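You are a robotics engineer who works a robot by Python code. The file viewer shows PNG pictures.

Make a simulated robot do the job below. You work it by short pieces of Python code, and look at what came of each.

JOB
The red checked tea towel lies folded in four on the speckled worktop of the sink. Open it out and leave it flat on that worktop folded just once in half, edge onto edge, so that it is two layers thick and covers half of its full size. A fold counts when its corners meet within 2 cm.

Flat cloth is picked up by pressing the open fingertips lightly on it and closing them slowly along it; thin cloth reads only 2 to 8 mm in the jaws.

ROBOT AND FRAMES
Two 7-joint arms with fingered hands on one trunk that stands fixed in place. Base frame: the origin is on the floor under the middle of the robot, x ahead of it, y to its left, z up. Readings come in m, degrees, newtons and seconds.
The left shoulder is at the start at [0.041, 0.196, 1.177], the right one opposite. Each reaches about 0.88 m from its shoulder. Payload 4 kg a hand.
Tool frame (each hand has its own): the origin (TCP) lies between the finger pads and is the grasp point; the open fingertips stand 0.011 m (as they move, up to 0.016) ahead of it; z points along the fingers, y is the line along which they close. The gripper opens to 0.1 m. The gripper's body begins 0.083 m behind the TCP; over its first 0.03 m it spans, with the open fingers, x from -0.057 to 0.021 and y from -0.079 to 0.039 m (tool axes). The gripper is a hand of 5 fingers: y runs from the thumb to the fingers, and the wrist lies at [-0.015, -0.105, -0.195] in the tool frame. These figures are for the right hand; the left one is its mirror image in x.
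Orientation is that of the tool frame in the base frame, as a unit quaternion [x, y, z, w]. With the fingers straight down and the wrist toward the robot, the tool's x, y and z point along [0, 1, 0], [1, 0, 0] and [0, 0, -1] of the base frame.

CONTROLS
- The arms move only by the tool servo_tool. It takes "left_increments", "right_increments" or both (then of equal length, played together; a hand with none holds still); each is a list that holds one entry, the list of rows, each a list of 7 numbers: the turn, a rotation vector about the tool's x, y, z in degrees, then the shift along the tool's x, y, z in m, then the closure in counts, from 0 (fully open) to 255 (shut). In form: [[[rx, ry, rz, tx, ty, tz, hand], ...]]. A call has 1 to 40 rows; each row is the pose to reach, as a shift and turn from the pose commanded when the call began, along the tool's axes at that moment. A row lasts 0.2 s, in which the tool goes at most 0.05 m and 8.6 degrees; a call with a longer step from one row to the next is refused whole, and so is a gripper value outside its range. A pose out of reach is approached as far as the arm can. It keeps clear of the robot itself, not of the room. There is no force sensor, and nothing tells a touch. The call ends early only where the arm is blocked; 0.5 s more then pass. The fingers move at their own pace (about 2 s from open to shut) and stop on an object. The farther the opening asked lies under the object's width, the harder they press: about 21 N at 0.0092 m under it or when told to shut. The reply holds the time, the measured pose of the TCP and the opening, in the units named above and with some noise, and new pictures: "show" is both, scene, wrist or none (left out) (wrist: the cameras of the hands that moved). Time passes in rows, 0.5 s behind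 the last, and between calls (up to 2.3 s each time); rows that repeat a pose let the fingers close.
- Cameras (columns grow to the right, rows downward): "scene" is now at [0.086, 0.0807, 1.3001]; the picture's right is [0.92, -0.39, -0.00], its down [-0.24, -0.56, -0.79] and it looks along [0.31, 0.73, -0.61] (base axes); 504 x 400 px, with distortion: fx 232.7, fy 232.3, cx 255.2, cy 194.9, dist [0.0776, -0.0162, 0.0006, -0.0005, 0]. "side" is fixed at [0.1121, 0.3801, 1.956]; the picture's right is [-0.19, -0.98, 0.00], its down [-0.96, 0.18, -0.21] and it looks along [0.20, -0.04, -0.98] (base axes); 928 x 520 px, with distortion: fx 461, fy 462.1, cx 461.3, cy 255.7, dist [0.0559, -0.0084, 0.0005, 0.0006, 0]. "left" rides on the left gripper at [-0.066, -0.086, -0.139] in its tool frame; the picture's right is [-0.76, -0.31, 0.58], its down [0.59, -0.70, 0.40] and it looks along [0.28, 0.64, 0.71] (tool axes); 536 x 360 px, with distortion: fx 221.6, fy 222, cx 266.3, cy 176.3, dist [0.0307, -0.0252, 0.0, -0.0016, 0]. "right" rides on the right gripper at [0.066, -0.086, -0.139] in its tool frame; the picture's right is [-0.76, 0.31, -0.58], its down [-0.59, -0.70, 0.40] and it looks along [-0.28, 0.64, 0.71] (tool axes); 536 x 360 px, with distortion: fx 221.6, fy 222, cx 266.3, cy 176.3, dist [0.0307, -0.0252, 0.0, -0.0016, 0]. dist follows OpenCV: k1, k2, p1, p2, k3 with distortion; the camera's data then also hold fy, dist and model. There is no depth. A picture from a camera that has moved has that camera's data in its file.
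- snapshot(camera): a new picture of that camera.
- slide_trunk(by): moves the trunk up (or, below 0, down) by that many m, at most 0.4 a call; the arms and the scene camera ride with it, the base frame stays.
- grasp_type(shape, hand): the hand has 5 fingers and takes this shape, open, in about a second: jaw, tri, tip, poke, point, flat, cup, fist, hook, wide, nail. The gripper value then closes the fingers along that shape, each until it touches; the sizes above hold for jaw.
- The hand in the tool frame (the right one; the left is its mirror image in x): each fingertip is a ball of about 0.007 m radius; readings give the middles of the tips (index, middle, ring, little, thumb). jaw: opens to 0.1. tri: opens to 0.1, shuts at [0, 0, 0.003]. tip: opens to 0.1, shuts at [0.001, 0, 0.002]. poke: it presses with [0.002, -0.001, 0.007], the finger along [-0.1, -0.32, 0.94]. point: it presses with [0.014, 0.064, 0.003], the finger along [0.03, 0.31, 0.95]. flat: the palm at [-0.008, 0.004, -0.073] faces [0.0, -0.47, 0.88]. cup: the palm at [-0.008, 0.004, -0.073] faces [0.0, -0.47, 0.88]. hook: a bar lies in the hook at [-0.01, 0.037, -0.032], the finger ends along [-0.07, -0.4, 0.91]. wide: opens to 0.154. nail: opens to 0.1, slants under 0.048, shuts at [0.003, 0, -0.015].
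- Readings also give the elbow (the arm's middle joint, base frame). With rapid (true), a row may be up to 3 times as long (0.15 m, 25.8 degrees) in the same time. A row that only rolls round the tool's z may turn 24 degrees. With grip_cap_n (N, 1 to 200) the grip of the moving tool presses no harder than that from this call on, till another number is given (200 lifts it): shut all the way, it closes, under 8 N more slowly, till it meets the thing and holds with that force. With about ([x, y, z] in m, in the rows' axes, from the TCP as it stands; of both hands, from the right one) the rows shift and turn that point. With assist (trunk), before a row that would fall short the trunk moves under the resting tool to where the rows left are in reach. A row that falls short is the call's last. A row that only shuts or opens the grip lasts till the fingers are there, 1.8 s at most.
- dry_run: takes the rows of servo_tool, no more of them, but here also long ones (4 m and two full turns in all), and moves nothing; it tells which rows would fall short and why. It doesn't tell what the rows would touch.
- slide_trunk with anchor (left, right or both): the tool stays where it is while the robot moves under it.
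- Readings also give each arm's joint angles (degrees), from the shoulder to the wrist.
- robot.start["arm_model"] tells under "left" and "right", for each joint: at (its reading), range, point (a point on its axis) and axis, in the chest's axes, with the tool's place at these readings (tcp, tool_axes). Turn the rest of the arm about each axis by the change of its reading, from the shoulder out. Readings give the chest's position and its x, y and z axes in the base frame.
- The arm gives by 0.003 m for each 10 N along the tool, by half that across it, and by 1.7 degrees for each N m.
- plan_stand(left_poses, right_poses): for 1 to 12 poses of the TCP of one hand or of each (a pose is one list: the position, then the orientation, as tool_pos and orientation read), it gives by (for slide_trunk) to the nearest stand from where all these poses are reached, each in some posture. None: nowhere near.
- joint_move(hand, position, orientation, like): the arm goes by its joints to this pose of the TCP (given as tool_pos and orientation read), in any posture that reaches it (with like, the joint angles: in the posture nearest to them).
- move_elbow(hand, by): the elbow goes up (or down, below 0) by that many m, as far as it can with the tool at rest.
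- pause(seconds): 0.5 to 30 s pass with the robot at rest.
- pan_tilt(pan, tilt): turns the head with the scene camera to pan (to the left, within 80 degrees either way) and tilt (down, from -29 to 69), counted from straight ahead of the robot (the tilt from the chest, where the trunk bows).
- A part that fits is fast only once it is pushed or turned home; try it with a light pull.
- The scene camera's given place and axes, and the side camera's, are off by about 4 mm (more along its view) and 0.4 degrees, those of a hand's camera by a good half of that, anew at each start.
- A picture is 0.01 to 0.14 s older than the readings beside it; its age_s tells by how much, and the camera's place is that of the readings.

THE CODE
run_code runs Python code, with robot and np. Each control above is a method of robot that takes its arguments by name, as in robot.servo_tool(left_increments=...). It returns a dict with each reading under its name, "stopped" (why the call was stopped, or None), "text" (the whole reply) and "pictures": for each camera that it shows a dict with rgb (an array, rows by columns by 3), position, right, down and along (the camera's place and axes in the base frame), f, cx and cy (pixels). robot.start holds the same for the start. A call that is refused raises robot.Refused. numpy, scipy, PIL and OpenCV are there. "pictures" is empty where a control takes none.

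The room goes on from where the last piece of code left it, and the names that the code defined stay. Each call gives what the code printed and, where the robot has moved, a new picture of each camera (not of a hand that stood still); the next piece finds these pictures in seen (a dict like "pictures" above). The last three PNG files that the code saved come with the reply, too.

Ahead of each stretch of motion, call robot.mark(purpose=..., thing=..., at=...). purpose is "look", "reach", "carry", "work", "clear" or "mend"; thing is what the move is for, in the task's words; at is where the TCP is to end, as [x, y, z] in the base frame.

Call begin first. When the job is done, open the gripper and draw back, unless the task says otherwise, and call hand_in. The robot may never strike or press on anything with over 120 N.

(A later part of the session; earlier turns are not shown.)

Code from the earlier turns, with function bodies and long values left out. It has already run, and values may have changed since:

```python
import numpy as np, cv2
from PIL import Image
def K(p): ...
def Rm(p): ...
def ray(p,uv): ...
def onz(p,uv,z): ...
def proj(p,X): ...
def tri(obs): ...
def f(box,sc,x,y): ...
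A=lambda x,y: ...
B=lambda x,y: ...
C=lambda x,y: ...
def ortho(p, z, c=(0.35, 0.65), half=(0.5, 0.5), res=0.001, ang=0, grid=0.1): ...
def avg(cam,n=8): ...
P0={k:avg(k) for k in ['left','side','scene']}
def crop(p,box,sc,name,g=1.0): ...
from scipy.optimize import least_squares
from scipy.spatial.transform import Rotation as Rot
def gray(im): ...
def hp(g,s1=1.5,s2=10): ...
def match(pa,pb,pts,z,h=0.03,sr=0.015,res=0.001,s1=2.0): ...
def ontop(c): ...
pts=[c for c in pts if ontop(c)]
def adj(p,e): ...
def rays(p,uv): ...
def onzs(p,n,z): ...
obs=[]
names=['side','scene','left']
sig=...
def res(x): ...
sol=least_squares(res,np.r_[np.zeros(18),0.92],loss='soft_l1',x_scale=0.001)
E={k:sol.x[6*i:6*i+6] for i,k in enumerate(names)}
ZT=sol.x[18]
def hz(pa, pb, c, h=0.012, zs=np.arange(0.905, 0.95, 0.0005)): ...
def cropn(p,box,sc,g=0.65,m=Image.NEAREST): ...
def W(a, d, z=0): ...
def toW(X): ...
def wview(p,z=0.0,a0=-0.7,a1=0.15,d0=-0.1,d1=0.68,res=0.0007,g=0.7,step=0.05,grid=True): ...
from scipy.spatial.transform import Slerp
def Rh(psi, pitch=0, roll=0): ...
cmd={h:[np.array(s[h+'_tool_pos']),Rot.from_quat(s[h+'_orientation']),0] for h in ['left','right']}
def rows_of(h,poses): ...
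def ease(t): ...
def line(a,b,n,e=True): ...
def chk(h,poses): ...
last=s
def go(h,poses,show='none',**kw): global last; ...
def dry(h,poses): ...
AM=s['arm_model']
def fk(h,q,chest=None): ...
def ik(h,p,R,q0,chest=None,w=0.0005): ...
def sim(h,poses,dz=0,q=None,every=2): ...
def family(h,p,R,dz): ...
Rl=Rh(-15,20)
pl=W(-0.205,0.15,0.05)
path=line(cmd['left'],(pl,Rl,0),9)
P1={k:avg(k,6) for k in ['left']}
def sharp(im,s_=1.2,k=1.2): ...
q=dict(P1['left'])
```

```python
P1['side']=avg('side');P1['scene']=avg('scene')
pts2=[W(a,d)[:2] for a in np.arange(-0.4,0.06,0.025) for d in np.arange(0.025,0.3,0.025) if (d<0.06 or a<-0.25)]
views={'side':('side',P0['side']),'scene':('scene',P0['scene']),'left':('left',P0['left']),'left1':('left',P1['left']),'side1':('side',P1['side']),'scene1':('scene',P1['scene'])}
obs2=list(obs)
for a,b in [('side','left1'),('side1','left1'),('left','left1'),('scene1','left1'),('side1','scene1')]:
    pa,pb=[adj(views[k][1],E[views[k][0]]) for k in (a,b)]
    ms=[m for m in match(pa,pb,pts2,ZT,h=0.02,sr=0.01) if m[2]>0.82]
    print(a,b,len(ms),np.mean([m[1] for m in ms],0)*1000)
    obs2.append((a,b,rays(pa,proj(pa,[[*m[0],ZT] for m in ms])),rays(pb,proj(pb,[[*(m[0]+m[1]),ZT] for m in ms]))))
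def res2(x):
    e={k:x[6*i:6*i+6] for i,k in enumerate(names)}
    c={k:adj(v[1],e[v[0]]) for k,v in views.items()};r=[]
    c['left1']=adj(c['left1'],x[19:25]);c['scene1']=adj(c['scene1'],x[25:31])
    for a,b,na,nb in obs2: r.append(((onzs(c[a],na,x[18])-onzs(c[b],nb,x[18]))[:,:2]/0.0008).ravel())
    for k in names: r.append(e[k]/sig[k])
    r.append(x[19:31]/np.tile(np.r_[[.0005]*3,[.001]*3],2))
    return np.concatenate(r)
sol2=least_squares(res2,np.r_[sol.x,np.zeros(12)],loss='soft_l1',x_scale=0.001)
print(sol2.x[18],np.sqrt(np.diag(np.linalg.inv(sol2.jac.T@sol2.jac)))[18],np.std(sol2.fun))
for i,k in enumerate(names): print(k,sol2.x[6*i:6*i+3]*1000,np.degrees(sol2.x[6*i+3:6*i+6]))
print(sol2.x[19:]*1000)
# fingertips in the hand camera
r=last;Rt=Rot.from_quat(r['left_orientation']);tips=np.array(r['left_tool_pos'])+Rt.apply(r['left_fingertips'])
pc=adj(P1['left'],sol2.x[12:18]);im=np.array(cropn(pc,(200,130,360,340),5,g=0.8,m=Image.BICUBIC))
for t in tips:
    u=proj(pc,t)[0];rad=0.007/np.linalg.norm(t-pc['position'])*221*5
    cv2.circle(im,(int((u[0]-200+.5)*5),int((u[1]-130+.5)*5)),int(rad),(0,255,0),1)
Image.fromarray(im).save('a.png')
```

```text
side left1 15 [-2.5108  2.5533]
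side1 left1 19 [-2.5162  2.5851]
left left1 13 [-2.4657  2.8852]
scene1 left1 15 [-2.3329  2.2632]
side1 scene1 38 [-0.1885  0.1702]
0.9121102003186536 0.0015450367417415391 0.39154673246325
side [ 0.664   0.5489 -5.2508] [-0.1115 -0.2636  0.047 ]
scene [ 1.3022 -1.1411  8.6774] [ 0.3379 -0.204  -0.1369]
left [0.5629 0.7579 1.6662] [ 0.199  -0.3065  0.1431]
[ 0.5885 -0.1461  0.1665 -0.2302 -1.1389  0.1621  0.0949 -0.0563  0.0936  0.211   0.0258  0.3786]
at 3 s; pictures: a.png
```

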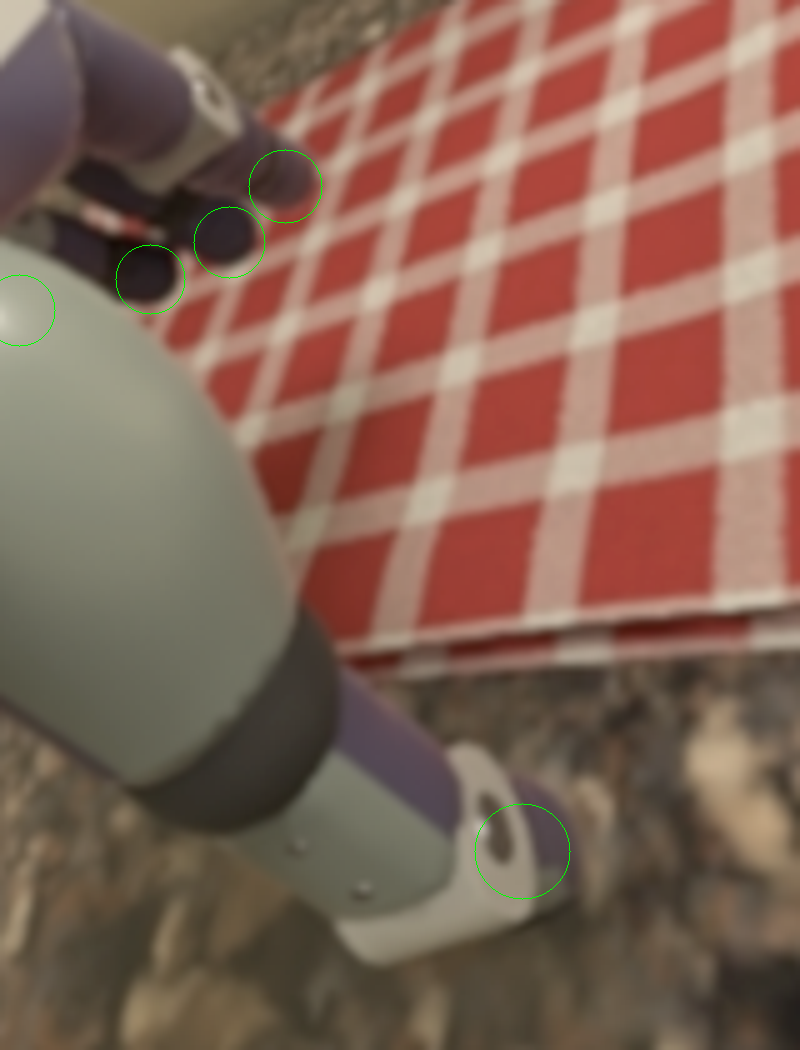

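```python
ZT=0.912
E={k:sol2.x[6*i:6*i+6] for i,k in enumerate(names)};E['right']=np.zeros(6)
def cal(cam,n=5): return adj(avg(cam,n),E[cam])
Qs=adj(P1['side'],E['side'])
Image.fromarray(wview(Qs,0.003,a0=-0.65,a1=0.12,d0=-0.05,d1=0.55,res=0.0006)).save('a.png')
for psi0,psi1 in [(0,85),(15,100),(-10,75)]:
    print(psi0)
    ps=line(cmd['left'],(W(-0.107,0.25,0.017),Rh(psi0),0),6)
    ps+=line(ps[-1],(W(-0.095,0.12,0.017),Rh(psi1),0),18)
    sim('left',ps,every=6);print(dry('left',ps)['text'])
```

```text
0
5 [ -3.  51.  40. 102.  61. -85. -14.] 0.0 elbow [-0.3078 -0.0707  0.0641]
11 [ -6.  45.  41. 117.  44. -91.  12.] 0.0 elbow [-0.303  -0.0978  0.0367]
17 [  -3.   41.   29.  133.   17. -115.   54.] 0.0 elbow [-0.2789 -0.1025  0.0151]
23 [ -20.   75.   20.  135.   44. -115.  114.] 0.0 elbow [-0.3491 -0.0347  0.1824]
every row is in reach
left fingertips at the last pose, as now bent (base frame): [[0.336, 0.515, 0.929], [0.32, 0.518, 0.925], [0.303, 0.521, 0.929], [0.287, 0.517, 0.95], [0.32, 0.403, 0.926]]
15
5 [ -2.  48.  39. 107.  49. -88.   2.] 0.0 elbow [-0.2963 -0.0767  0.0481]
11 [ -2.  43.  37. 119.  32. -97.  26.] 0.0 elbow [-0.2858 -0.0941  0.0258]
17 [ -11.   63.   21.  130.   33. -115.   92.] 0.0 elbow [-0.3367 -0.0542  0.1191]
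23 [   0.   85.   -4.  131.   57. -115.  136.] 0.0 elbow [-0.3305 -0.0055  0.2339]
every row is in reach
left fingertips at the last pose, as now bent (base frame): [[0.322, 0.516, 0.929], [0.305, 0.515, 0.925], [0.288, 0.513, 0.929], [0.274, 0.505, 0.95], [0.336, 0.404, 0.926]]
-10
5 [ -3.  54.  39.  97.  69. -85. -24.] 0.0 elbow [-0.3115 -0.0636  0.0752]
11 [ -8.  47.  43. 114.  52. -88.   2.] 0.0 elbow [-0.3107 -0.0969  0.0442]
17 [  -5.   40.   34.  133.   22. -110.   44.] 0.0 elbow [-0.2838 -0.115   0.0106]
23 [ -19.   64.   25.  137.   35. -115.   95.] 0.0 elbow [-0.3506 -0.0634  0.1287]
every row is in reach
left fingertips at the last pose, as now bent (base frame): [[0.346, 0.512, 0.929], [0.33, 0.519, 0.925], [0.313, 0.524, 0.929], [0.298, 0.523, 0.95], [0.31, 0.405, 0.926]]
at 3 s; pictures: scene, side, a.png
```

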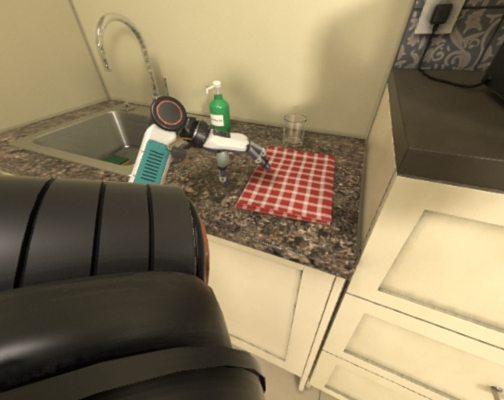

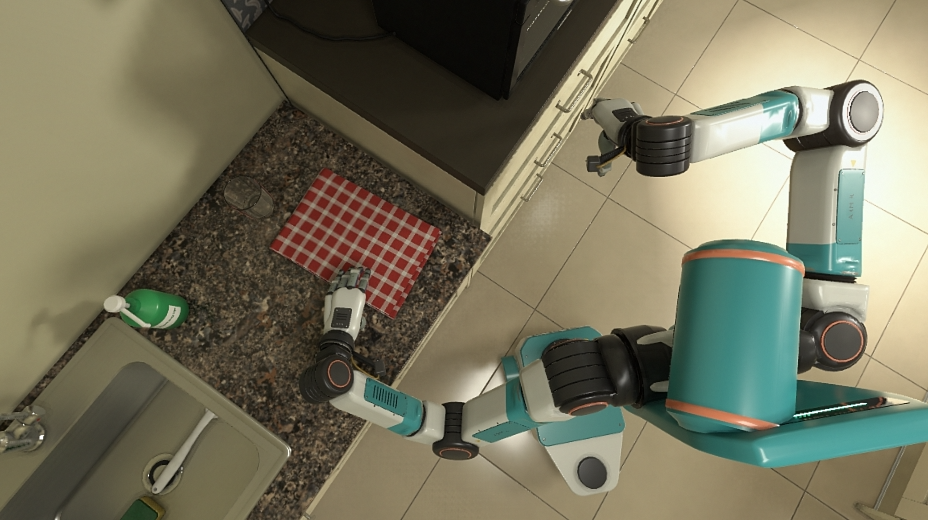

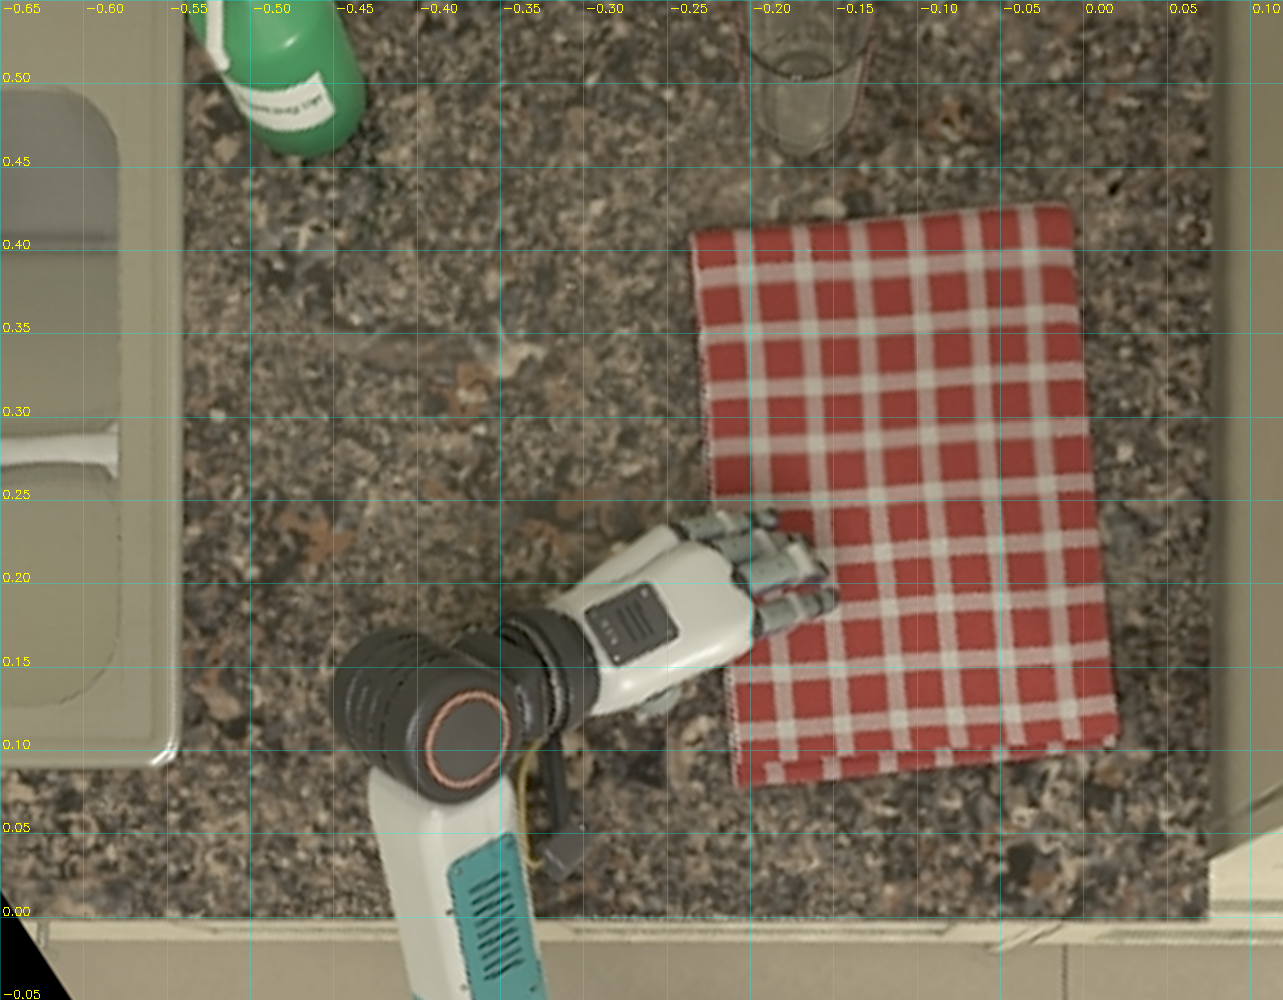

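```python
robot.mark(purpose='reach',thing='red checked tea towel',at=list(map(float,W(-0.107,0.255,0.002))))
last=robot.slide_trunk(by=0.15,anchor='left');print(last['text'])
last=robot.grasp_type(shape='wide',hand='left');print(last['text'])
cmd['right'][0]=np.array(last['right_tool_pos'])
```

```text
time_s: 6.0
left_tool_pos: [0.2695, 0.5615, 0.9648]
left_orientation: [0.781, 0.6, 0.104, 0.137]
left_finger_gap: 0.0999
left_shape: jaw
left_fingertips: [[-0.006, 0.0548, -0.0006], [0.0111, 0.0567, 0.0036], [0.0282, 0.0585, -0.0001], [0.0432, 0.0522, -0.021], [0.0, -0.0579, 0.0032]]
left_joint angles: [-15.6, 23.4, 65.3, 97.2, 78.7, -85.6, -62.9]
left_elbow: [-0.0497, 0.359, 1.0318]
right_tool_pos: [0.4476, 0.0593, 1.3045]
right_orientation: [0.707, 0.708, 0.0, 0.0]
right_finger_gap: 0.0998
right_shape: jaw
right_fingertips: [[0.006, 0.0544, -0.0006], [-0.0101, 0.0567, 0.0042], [-0.0282, 0.0566, 0.0], [-0.0433, 0.0535, -0.021], [-0.0001, -0.0579, 0.0028]]
right_joint angles: [110.4, 17.3, -80.4, 108.9, -104.5, 99.2, -91.0]
right_elbow: [0.3382, -0.2696, 1.4448]
trunk travel left (down, up): [-0.525, 0.222]
chest position: [0.0053, -0.0006, 1.3281]
chest axes: [[0.9999, 0.0003, -0.0157], [-0.0003, 1.0, -0.0001], [0.0157, 0.0001, 0.9999]]
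head pan, tilt: [67.0, 37.8]
time_s: 6.9
left_tool_pos: [0.2694, 0.5616, 0.9652]
left_orientation: [0.781, 0.6, 0.104, 0.137]
left_finger_gap: 0.1538
left_shape: wide
left_fingertips: [[-0.0058, 0.0824, -0.0203], [0.0106, 0.0841, -0.0159], [0.0281, 0.0816, -0.0166], [0.0459, 0.0741, -0.0402], [-0.0002, -0.0847, -0.0134]]
left_joint angles: [-15.6, 23.4, 65.3, 97.3, 78.7, -85.6, -62.9]
left_elbow: [-0.0497, 0.359, 1.0318]
right_tool_pos: [0.4472, 0.0597, 1.3049]
right_orientation: [0.707, 0.708, 0.0, 0.0]
right_finger_gap: 0.0998
right_shape: jaw
right_fingertips: [[0.006, 0.0544, -0.0006], [-0.0101, 0.0567, 0.0042], [-0.0282, 0.0566, 0.0], [-0.0433, 0.0535, -0.021], [-0.0001, -0.0579, 0.0028]]
right_joint angles: [110.4, 17.2, -80.4, 108.9, -104.5, 99.2, -90.9]
right_elbow: [0.3415, -0.2671, 1.4449]
trunk travel left (down, up): [-0.525, 0.222]
chest position: [0.0053, -0.0006, 1.3281]
chest axes: [[0.9999, 0.0003, -0.0156], [-0.0003, 1.0, -0.0001], [0.0156, 0.0001, 0.9999]]
head pan, tilt: [67.0, 37.8]
at 7 s; pictures: scene, right, left, side
```

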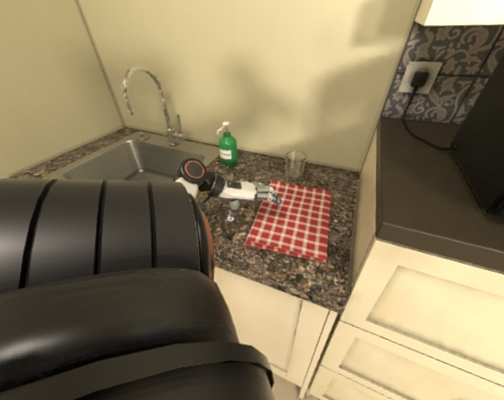

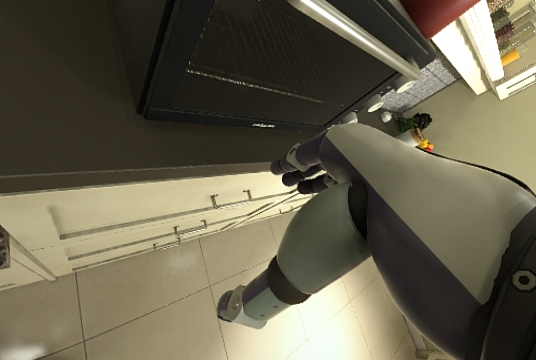

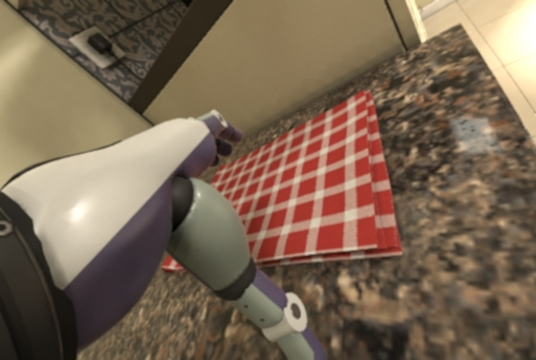

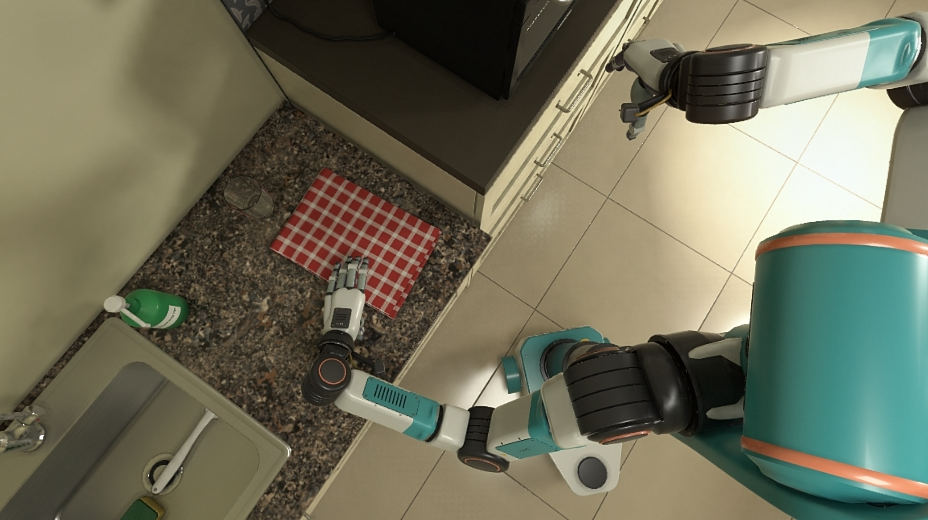

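```python
def bez(pts,n,R0,R1,g0,g1,e=True,rot_end=1.0):
    from scipy.special import comb
    pts=np.array(pts);k=len(pts)-1;sl=Slerp([0,1],Rot.concatenate([R0,R1]));out=[]
    for i in range(1,n+1):
        t=ease(i/n) if e else i/n
        p=sum(comb(k,j)*t**j*(1-t)**(k-j)*pts[j] for j in range(k+1))
        tr=min(1,t/rot_end)
        out.append((p,sl(tr),g0+(g1-g0)*tr))
    return out
Rp=Rh(3,-0.9);pp=W(-0.105,0.25,0.004)
c=cmd['left']
path=bez([c[0],W(-0.13,0.225,0.045),W(-0.105,0.25,0.03),pp],9,c[1],Rp,0,0,rot_end=0.85)
print(chk('left',path))
tl=np.array(last['left_fingertips'])
print([round(float((p+R.apply(tl))[:,2].min()-0.007-ZT),3) for p,R,g in path])
ps=path+line(path[-1],(W(-0.095,0.12,0.0),Rh(88,-0.9),0),18)
sim('left',ps,every=3)
r=go('left',path)
print(r['left_fingertips'])
P2={k:cal(k) for k in ['left','side','scene']}
```

```text
[np.float64(0.03231183431040741), np.float64(5.373351161640479)]
[0.03, 0.031, 0.032, 0.031, 0.029, 0.026, 0.021, 0.014, 0.012]
2 [ -9.  26.  55.  96.  65. -80. -51.] 0.0 elbow [-0.2666 -0.1784  0.1211]
5 [  2.  30.  41.  91.  45. -78. -34.] 0.0 elbow [-0.2341 -0.1284  0.1284]
8 [  3.  30.  38.  88.  41. -77. -31.] 0.0 elbow [-0.2258 -0.123   0.1282]
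11 [  2.  27.  39.  93.  36. -77. -24.] 0.0 elbow [-0.2201 -0.1381  0.1184]
14 [  1.  19.  40. 103.  22. -78.  -9.] 0.0 elbow [-0.1968 -0.1726  0.0978]
17 [  1.   9.  40. 111.   2. -82.   8.] 0.0 elbow [-0.154  -0.21    0.0805]
20 [  3.   0.  38. 116. -17. -85.  24.] 0.0 elbow [-0.1065 -0.2387  0.0744]
23 [  6.  -6.  37. 118. -31. -89.  35.] 0.0 elbow [-0.0714 -0.2546  0.0761]
26 [  7.  -8.  37. 118. -36. -90.  40.] 0.0 elbow [-0.0582 -0.2594  0.0779]
stopped None | W [-0.1056  0.2511  0.0029] err mm [ 0.371   1.1785 -1.1   ] rot err 0.11 gap 0.1539 elbow [-0.235  -0.1215  0.1314] q [2.6, 30.8, 36.8, 88.1, 42.4, -76.3, -30.3] chest [0.0055, -0.0006, 1.3283]
[[-0.0057, 0.0833, -0.0197], [0.0106, 0.0841, -0.0159], [0.0283, 0.0838, -0.0199], [0.0467, 0.0763, -0.0417], [0.0002, -0.0852, -0.0141]]
at 9 s; pictures: scene, left, side
```

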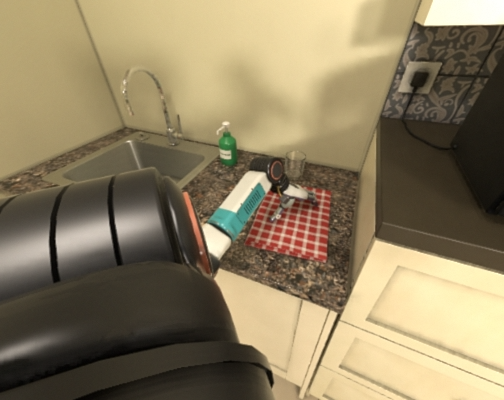

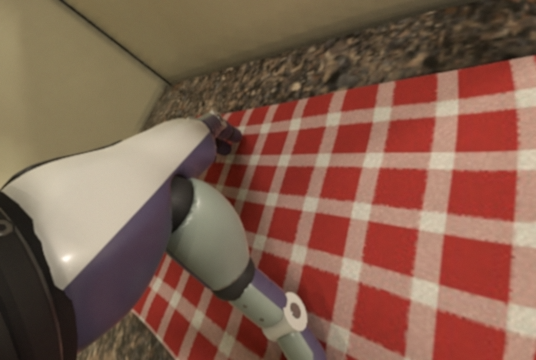

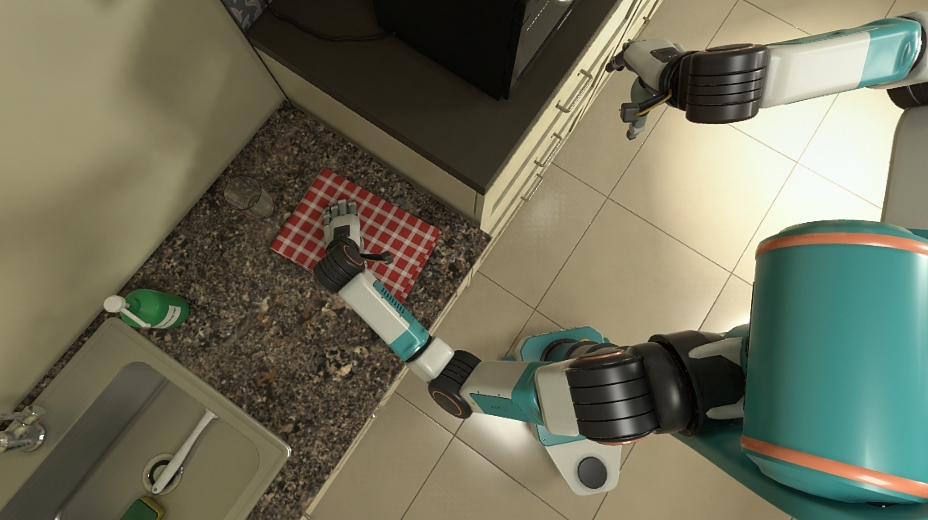

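```python
def hz2(pa,pb,c,h=0.02,zs=np.arange(0.905,0.93,0.0003)):
    uv=proj(pa,[*c,0.918])[0];sc=[]
    for z in zs:
        X=onz(pa,uv,z)
        a=gray(ortho(pa,z,c=X[:2],half=(h,h),res=0.001));b=gray(ortho(pb,z,c=X[:2],half=(h,h),res=0.001))
        sc.append(np.corrcoef(a.ravel(),cv2.GaussianBlur(b,(0,0),1).ravel())[0,1])
    i=np.argmax(sc);return round((zs[i]-ZT)*1000,1),round(sc[i],2)
L0=adj(P0['left'],E['left']);L1=adj(P1['left'],E['left'])
for a,d in [(-0.1,0.2),(-0.06,0.2),(-0.06,0.25),(-0.03,0.25),(-0.03,0.15),(-0.08,0.15),(-0.04,0.3)]:
    print(a,d,hz2(Qs,P2['left'],W(a,d)[:2]),hz2(L0,P2['left'],W(a,d)[:2]),hz2(L1,P2['left'],W(a,d)[:2]))
for a,d in [(0.045,0.15),(0.045,0.2),(0.04,0.3)]:
    print('top',a,d,hz2(Qs,P2['left'],W(a,d)[:2]),hz2(L0,P2['left'],W(a,d)[:2]))
def tipsW(r,h='left'):
    return np.array([toW(x) for x in np.array(r[h+'_tool_pos'])+Rot.from_quat(r[h+'_orientation']).apply(r[h+'_fingertips'])])
print(tipsW(last))
for i in range(3):
    r=robot.snapshot(camera='left');print(r['text'][:200])
```

```text
-0.1 0.2 (np.float64(7.7), np.float64(0.91)) (np.float64(-0.7), np.float64(0.98)) (np.float64(6.8), np.float64(0.98))
-0.06 0.2 (np.float64(2.0), np.float64(0.94)) (np.float64(0.2), np.float64(0.99)) (np.float64(7.4), np.float64(0.98))
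-0.06 0.25 (np.float64(5.6), np.float64(0.91)) (np.float64(2.0), np.float64(0.95)) (np.float64(8.3), np.float64(0.89))
-0.03 0.25 (np.float64(5.0), np.float64(0.92)) (np.float64(2.9), np.float64(0.96)) (np.float64(8.6), np.float64(0.97))
-0.03 0.15 (np.float64(1.4), np.float64(0.98)) (np.float64(1.7), np.float64(0.99)) (np.float64(7.4), np.float64(0.95))
-0.08 0.15 (np.float64(-1.9), np.float64(0.97)) (np.float64(1.1), np.float64(0.98)) (np.float64(6.8), np.float64(0.97))
-0.04 0.3 (np.float64(5.0), np.float64(0.78)) (np.float64(2.9), np.float64(0.8)) (np.float64(7.4), np.float64(0.59))
top 0.045 0.15 (np.float64(-2.8), np.float64(0.92)) (np.float64(-3.4), np.float64(0.99))
top 0.045 0.2 (np.float64(-2.5), np.float64(0.88)) (np.float64(-3.4), np.float64(0.97))
top 0.04 0.3 (np.float64(-1.0), np.float64(0.8)) (np.float64(-2.2), np.float64(0.92))
[[-0.0453  0.3093  0.0212]
 [-0.0569  0.3208  0.0174]
 [-0.0702  0.3325  0.0214]
 [-0.0886  0.3395  0.0433]
 [-0.1626  0.1882  0.0184]]
taken
taken
taken
at 9 s; pictures: none, as the robot has not moved
```

```python
def unadj(p,cam): return adj(p,-E[cam])
views['left2']=('left',avg('left'));views['scene2']=('scene',avg('scene'));views['side2']=('side',avg('side'))
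ptsT=[W(a,d)[:2] for a in [0.04,0.05] for d in np.arange(0.12,0.5,0.02)]
ptsC=[W(a,d)[:2] for a in np.arange(-0.16,-0.02,0.017) for d in np.arange(0.13,0.36,0.017)]
obs3=[(a,b,na,nb,0) for a,b,na,nb in obs2]
for a,b,pp_,isC in [('side1','left2',ptsT,0),('left','left2',ptsT,0),('side1','scene2',pts2+pts,0),('side1','left2',ptsC,1),('left','left2',ptsC,1),('left1','left2',ptsC,1),('side1','left',ptsC,1),('side1','left1',ptsC,1),('side1','scene1',ptsC,1)]:
    pa,pb=[adj(views[k][1],E[views[k][0]]) for k in (a,b)];z=ZT+0.006*isC
    ms=[m for m in match(pa,pb,pp_,z,h=0.018,sr=0.008) if m[2]>(0.95 if isC else 0.85)]
    if len(ms)>25: ms=ms[::len(ms)//25+1]
    print(a,b,isC,len(ms),np.mean([m[1] for m in ms],0)*1000)
    if ms: obs3.append((a,b,rays(pa,proj(pa,[[*m[0],z] for m in ms])),rays(pb,proj(pb,[[*(m[0]+m[1]),z] for m in ms])),isC))
fv=['left','left1','left2','scene1','scene2']
def res3(x):
    e={k:x[6*i:6*i+6] for i,k in enumerate(names)}
    c={k:adj(v[1],e[v[0]]) for k,v in views.items()};r=[]
    for i,k in enumerate(fv): c[k]=adj(c[k],x[20+6*i:26+6*i])
    for a,b,na,nb,ic in obs3: r.append(((onzs(c[a],na,x[18+ic])-onzs(c[b],nb,x[18+ic]))[:,:2]/0.0005).ravel())
    for k in names: r.append(e[k]/sig[k])
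    r.append(x[20:]/np.tile(np.r_[[.0007]*3,[.002]*3],len(fv)))
    return np.concatenate(r)
sol3=least_squares(res3,np.r_[sol2.x[:19],0.918,np.zeros(30)],loss='soft_l1',x_scale=0.001)
print(sol3.x[18:20],np.sqrt(np.diag(np.linalg.inv(sol3.jac.T@sol3.jac)))[18:20],np.std(sol3.fun))
for i,k in enumerate(names): print(k,sol3.x[6*i:6*i+3]*1000,np.degrees(sol3.x[6*i+3:6*i+6]))
print(sol3.x[20:].reshape(-1,6)*1000)
```

```text
side1 left2 0 17 [-0.8446  1.9369]
left left2 0 20 [-0.9556  2.0652]
side1 scene2 0 22 [0.0777 0.1755]
side1 left2 1 19 [-0.5976  1.6425]
left left2 1 18 [-0.4466  2.0135]
left1 left2 1 24 [-1.6997  0.9552]
side1 left 1 23 [-0.0553 -0.0874]
side1 left1 1 22 [1.0593 0.9028]
side1 scene1 1 24 [-0.2304  0.1581]
[0.9122 0.9179] [0.0017 0.0017] 0.5332901120733231
side [ 0.3773  1.5883 -7.3677] [-0.1103 -0.2992  0.1517]
scene [ 0.5803 -1.0981  7.1903] [ 0.3568 -0.1304 -0.0786]
left [0.7614 0.7046 0.0955] [ 0.2652 -0.3811  0.1964]
[[-0.5581  0.417   0.2043  0.4071  0.778   0.3866]
 [ 0.1826  0.0591  0.2921  0.5123 -1.5974  0.2993]
 [ 0.4284 -0.3564 -0.6086  0.1573 -0.6622  0.266 ]
 [ 0.1142 -0.0446  0.0538  0.2486 -0.0897  0.2571]
 [ 0.0072 -0.4075  0.3335  0.6807  0.0137  0.55  ]]
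at 9 s; pictures: none, as the robot has not moved
```

```python
E.update({k:sol3.x[6*i:6*i+6] for i,k in enumerate(names)})
c=cmd['left']
r=go('left',line(c,(c[0]+[0,0,-0.0065],c[1],0),3));print(r['left_fingertips']);print(tipsW(r))
```

```text
stopped None | W [-0.1071  0.2504 -0.0044] err mm [-1.229   1.7785 -1.9   ] rot err 0.2 gap 0.1539 elbow [-0.2357 -0.123   0.1308] q [2.4, 30.4, 36.6, 87.6, 42.3, -75.5, -30.8] chest [0.0051, -0.0007, 1.3283]
[[-0.0057, 0.0833, -0.0197], [0.0106, 0.0841, -0.0159], [0.0283, 0.0838, -0.0199], [0.0467, 0.0763, -0.0417], [0.0002, -0.0852, -0.0141]]
[[-0.0469  0.3087  0.0139]
 [-0.0585  0.3201  0.0101]
 [-0.0718  0.3318  0.0142]
 [-0.0902  0.3388  0.0362]
 [-0.1641  0.1874  0.0111]]
at 10 s; pictures: scene, left, side
```

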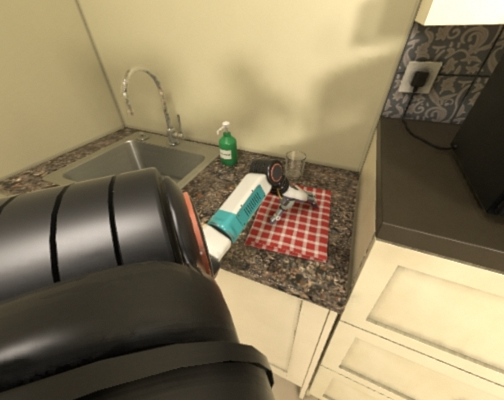

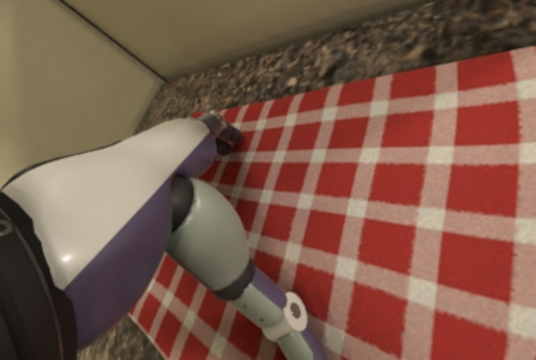

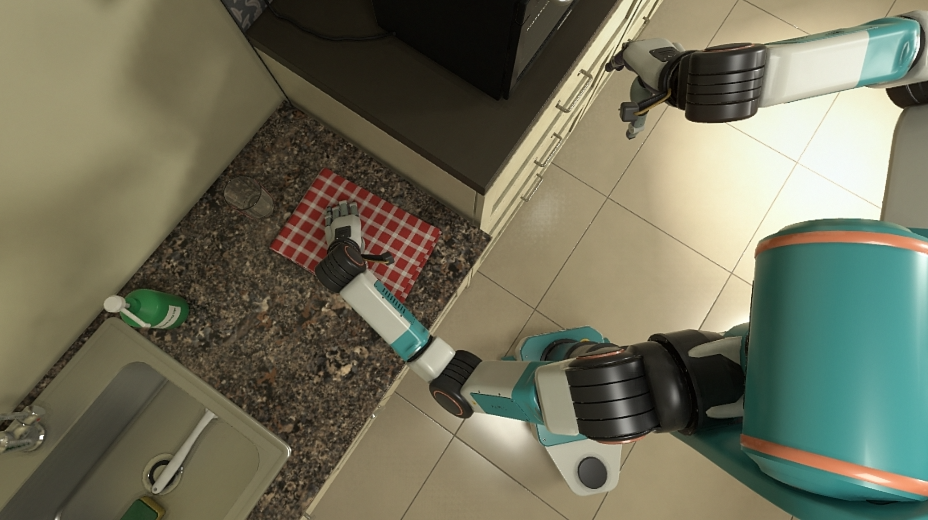

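```python
P3={k:cal(k) for k in ['left','side','scene']}
L2=adj(views['left2'][1],E['left'])
print(P3['left']['position']-L2['position'])
a=wview(L2,0.006,a0=-0.2,a1=0.08,d0=0.1,d1=0.43,res=0.0005,grid=False,g=0.85);b=wview(P3['left'],0.006,a0=-0.2,a1=0.08,d0=0.1,d1=0.43,res=0.0005,grid=False,g=0.85)
Image.fromarray(np.hstack([a,b,np.clip(128+2*(a.astype(int)-b),0,255).astype('u1')])).save('a.png')
a=np.array(cropn(views['side2'][1],(260,155,450,325),3.5,m=Image.BICUBIC));b=np.array(cropn(P3['side'],(260,155,450,325),3.5,m=Image.BICUBIC))
Image.fromarray(np.hstack([b,np.clip(128+3*(a.astype(int)-b),0,255).astype('u1')])).save('b.png')
a=np.array(cropn(views['scene2'][1],(235,160,345,270),6,g=.9,m=Image.BICUBIC));b=np.array(cropn(P3['scene'],(235,160,345,270),6,g=.9,m=Image.BICUBIC))
Image.fromarray(np.hstack([a,b])).save('c.png')
```

```text
[-0.0014 -0.001  -0.0052]
at 10 s; pictures: a.png, b.png, c.png
```

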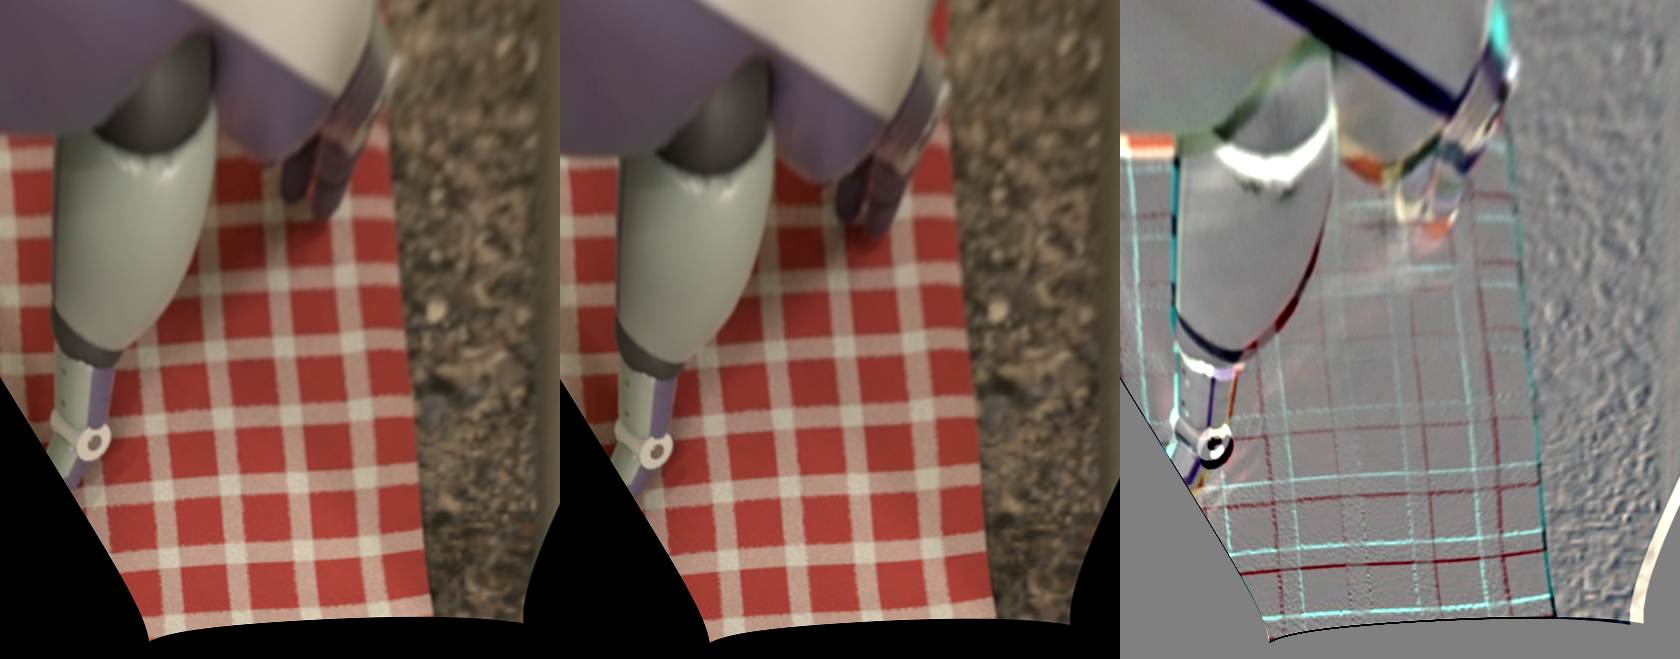

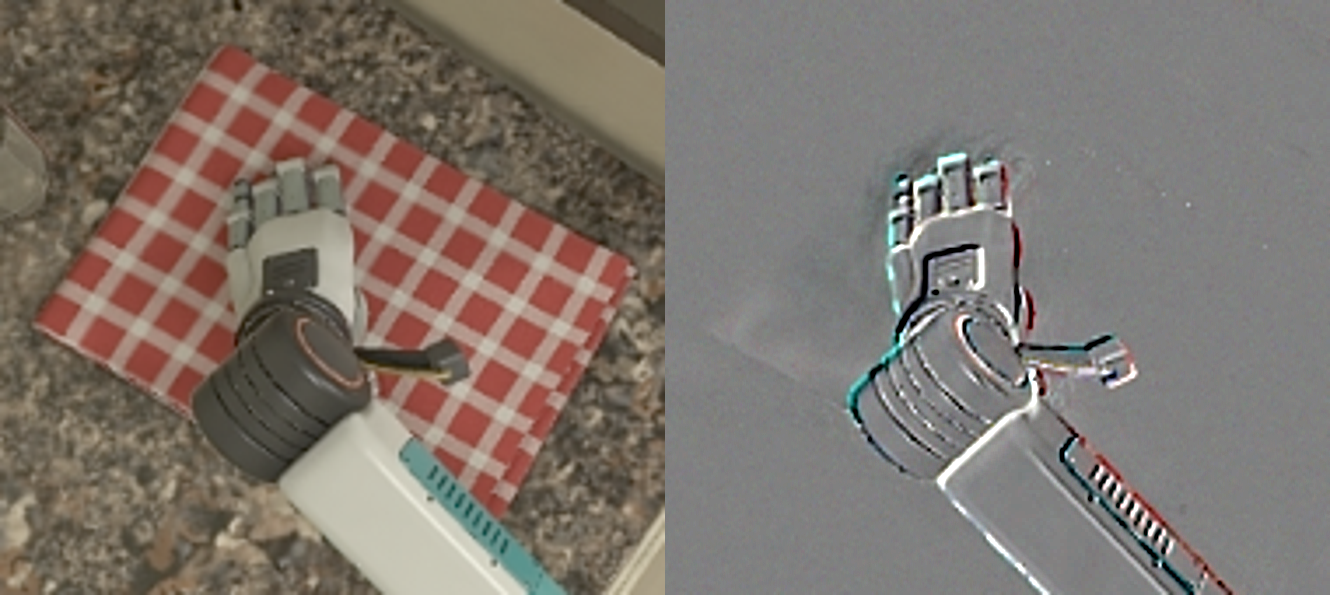

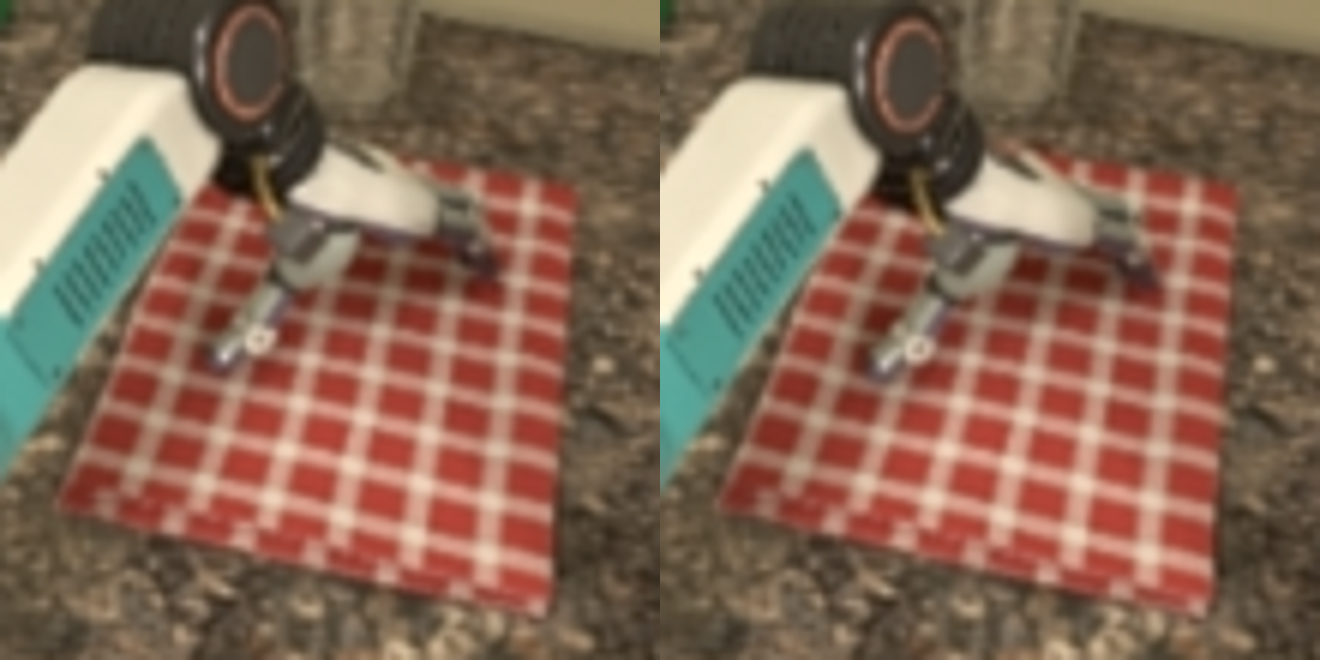

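```python
c=cmd['left']
r=go('left',line(c,(c[0]+[0,0,-0.0035],c[1],0),2));print(r['left_fingertips']);print(tipsW(r))
def campos(n=8): 
    return np.mean([robot.snapshot(camera='left')['pictures']['left']['position'] for i in range(n)],0)
P4={k:cal(k) for k in ['left','side']}
print(P4['left']['position']-L2['position'])
a=wview(P3['left'],0.006,a0=-0.2,a1=0.08,d0=0.1,d1=0.43,res=0.0005,grid=False,g=0.85);b=wview(P4['left'],0.006,a0=-0.2,a1=0.08,d0=0.1,d1=0.43,res=0.0005,grid=False,g=0.85)
Image.fromarray(np.hstack([a,b,np.clip(128+2*(a.astype(int)-b),0,255).astype('u1')])).save('a.png')
a=np.array(cropn(P3['side'],(260,155,450,325),3.5,m=Image.BICUBIC));b=np.array(cropn(P4['side'],(260,155,450,325),3.5,m=Image.BICUBIC))
Image.fromarray(np.hstack([b,np.clip(128+3*(a.astype(int)-b),0,255).astype('u1')])).save('b.png')
```

```text
stopped None | W [-0.1048  0.252  -0.0057] err mm [1.571  1.2785 0.3   ] rot err 0.2 gap 0.1539 elbow [-0.2339 -0.1202  0.1295] q [2.5, 30.4, 36.5, 87.0, 42.3, -75.0, -31.0] chest [0.0054, -0.0007, 1.3283]
[[-0.0057, 0.0833, -0.0197], [0.0106, 0.0841, -0.0159], [0.0283, 0.0838, -0.0199], [0.0467, 0.0763, -0.0417], [0.0002, -0.0852, -0.0141]]
[[-0.0445  0.3103  0.0125]
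 [-0.0561  0.3217  0.0087]
 [-0.0694  0.3334  0.0127]
 [-0.0878  0.3404  0.0347]
 [-0.1618  0.1891  0.01  ]]
[ 0.0003 -0.0002 -0.0105]
at 11 s; pictures: scene, side, a.png, b.png
```

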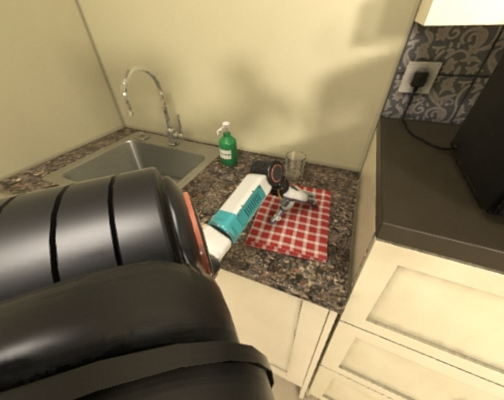

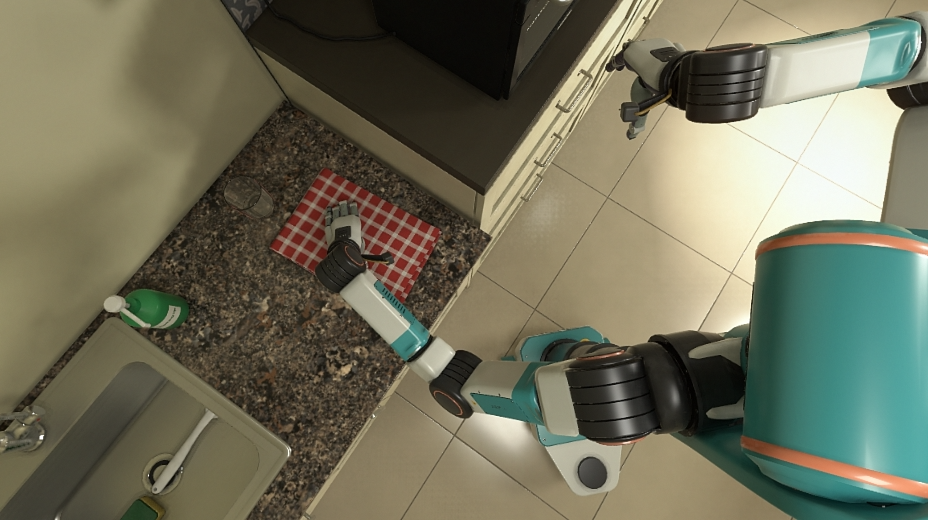

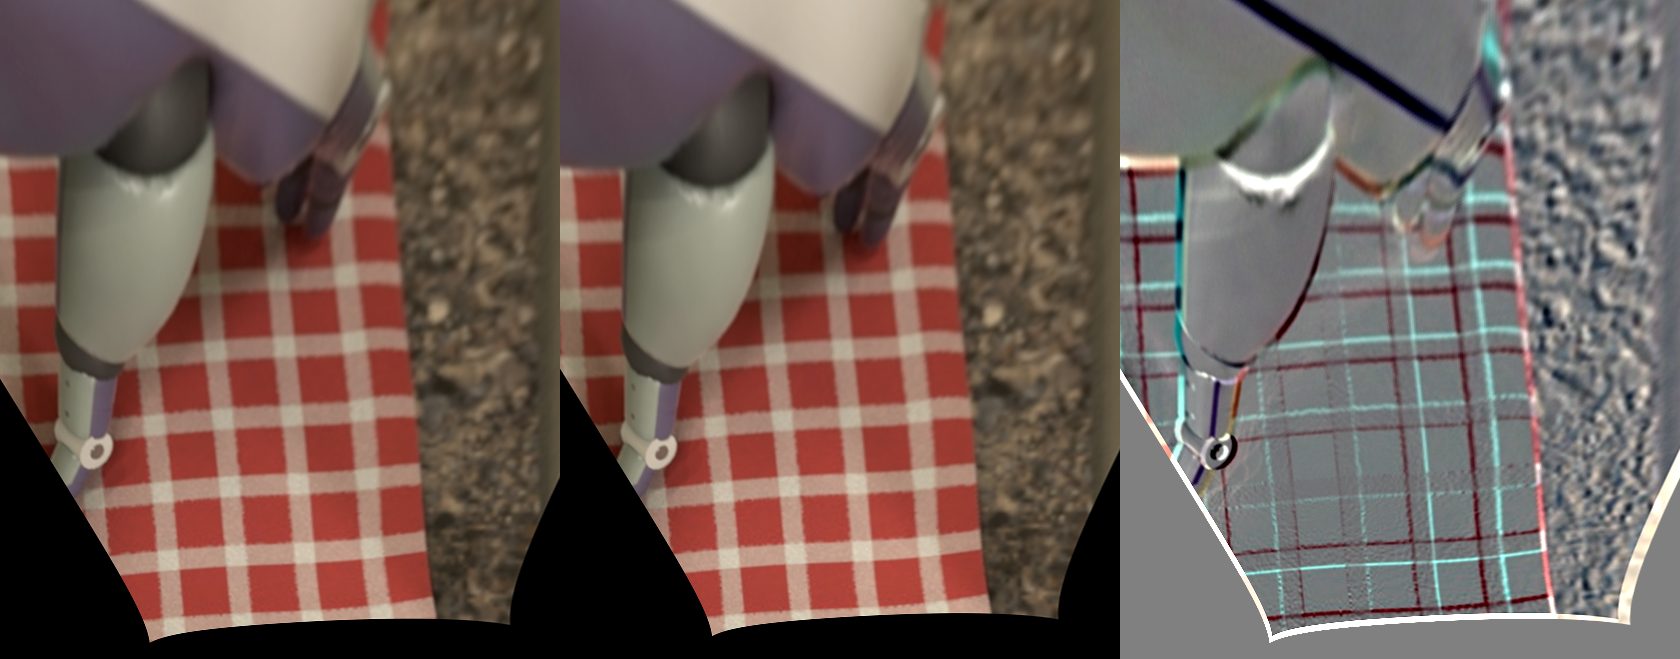

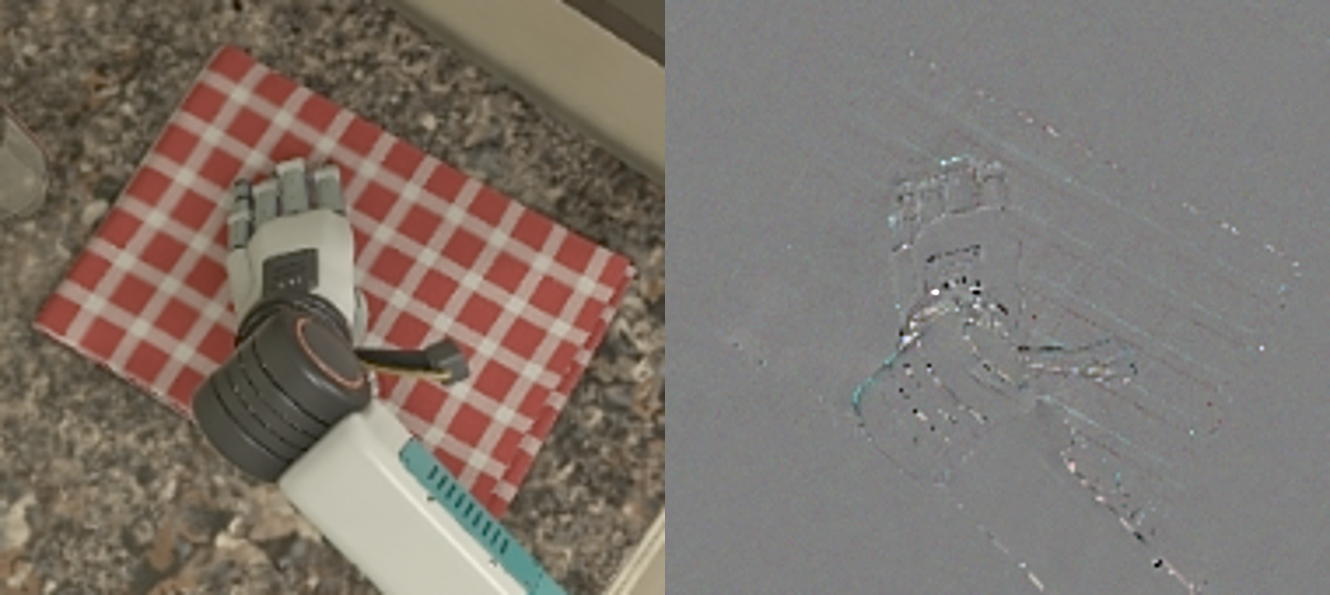

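```python
for q,ch in [([2.6,30.8,36.8,88.1,42.4,-76.3,-30.3],0),([2.4,30.4,36.6,87.6,42.3,-75.5,-30.8],0),([2.5,30.4,36.5,87.0,42.3,-75.0,-31.0],0)]:
    p,R,_=fk('left',q);print(toW(p),(Rp.inv()*R).as_rotvec(degrees=True))
def relpose(pa,pb,pts_,z):
    pb2=dict(pb)
    ms=[m for m in match(pa,pb,pts_,z,h=0.015,sr=0.008,res=0.0005) if m[2]>0.9]
    X=np.array([[*m[0],z] for m in ms]);n=rays(pb,proj(pb,[[*(m[0]+m[1]),z] for m in ms]))
    o=least_squares(lambda e:((onzs(adj(pb,e),n,z)-X)[:,:2]/0.0002).ravel(),np.zeros(6),loss='soft_l1',x_scale=0.001)
    q=adj(pb,o.x);return len(ms),(q['position']-pa['position'])*1000,Rot.from_matrix(Rm(q).T@Rm(pa)).as_rotvec(degrees=True)
pc_=[W(a,d)[:2] for a in np.arange(-0.13,-0.01,0.017) for d in np.arange(0.13,0.3,0.017)]
print(relpose(L2,P3['left'],pc_,0.918));print(relpose(L2,P4['left'],pc_,0.918))
```

```text
[-0.1056  0.2509  0.0042] [0.0618 0.0124 0.0553]
[-0.1049  0.2498 -0.0024] [0.1032 0.0531 0.1787]
[-0.1053  0.2511 -0.0051] [0.0582 0.0334 0.0423]
(69, array([-0.2507, -0.8359, -6.133 ]), array([0.1035, 0.1852, 0.0367]))
(62, array([ 0.5526, -0.9214, -7.9384]), array([0.225 , 0.2854, 0.0063]))
at 11 s; pictures: none, as the robot has not moved
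```

```python
zp=cmd['left'][0][2]-ZT
def turnpose(t):
    return (W(-0.105-0.061*t,0.25-0.123*(0.7*t+0.3*t*t),zp),Rh(3+85*t,-0.9),0)
robot.mark(purpose='work',thing='red checked tea towel',at=list(map(float,turnpose(1)[0])))
path=[turnpose(0.24*ease(i/7)) for i in range(1,8)]
r=go('left',path);print(r['left_fingertips'])
def look(name='a.png',z=0.004,**k):
    global Qs
    Qs=cal('side',3)
    kw=dict(a0=-0.7,a1=0.12,d0=-0.08,d1=0.5,res=0.0006);kw.update(k)
    Image.fromarray(wview(Qs,z,**kw)).save(name)
look(a0=-0.4)
cropn(avg('scene',3),(215,160,355,290),7,g=.9,m=Image.BICUBIC).save('b.png')
```

```text
stopped None | W [-0.119   0.2279 -0.0077] err mm [ 0.9376  0.0411 -1.7   ] rot err 0.27 gap 0.1537 elbow [-0.2172 -0.166   0.107 ] q [-1.0, 22.6, 39.8, 98.3, 26.7, -75.3, -10.8] chest [0.0053, -0.0007, 1.3283]
[[-0.0057, 0.0833, -0.0197], [0.011, 0.0836, -0.0172], [0.0283, 0.0838, -0.0199], [0.0467, 0.0763, -0.0417], [0.0002, -0.0852, -0.0141]]
at 13 s; pictures: scene, left, side, a.png, b.png
```

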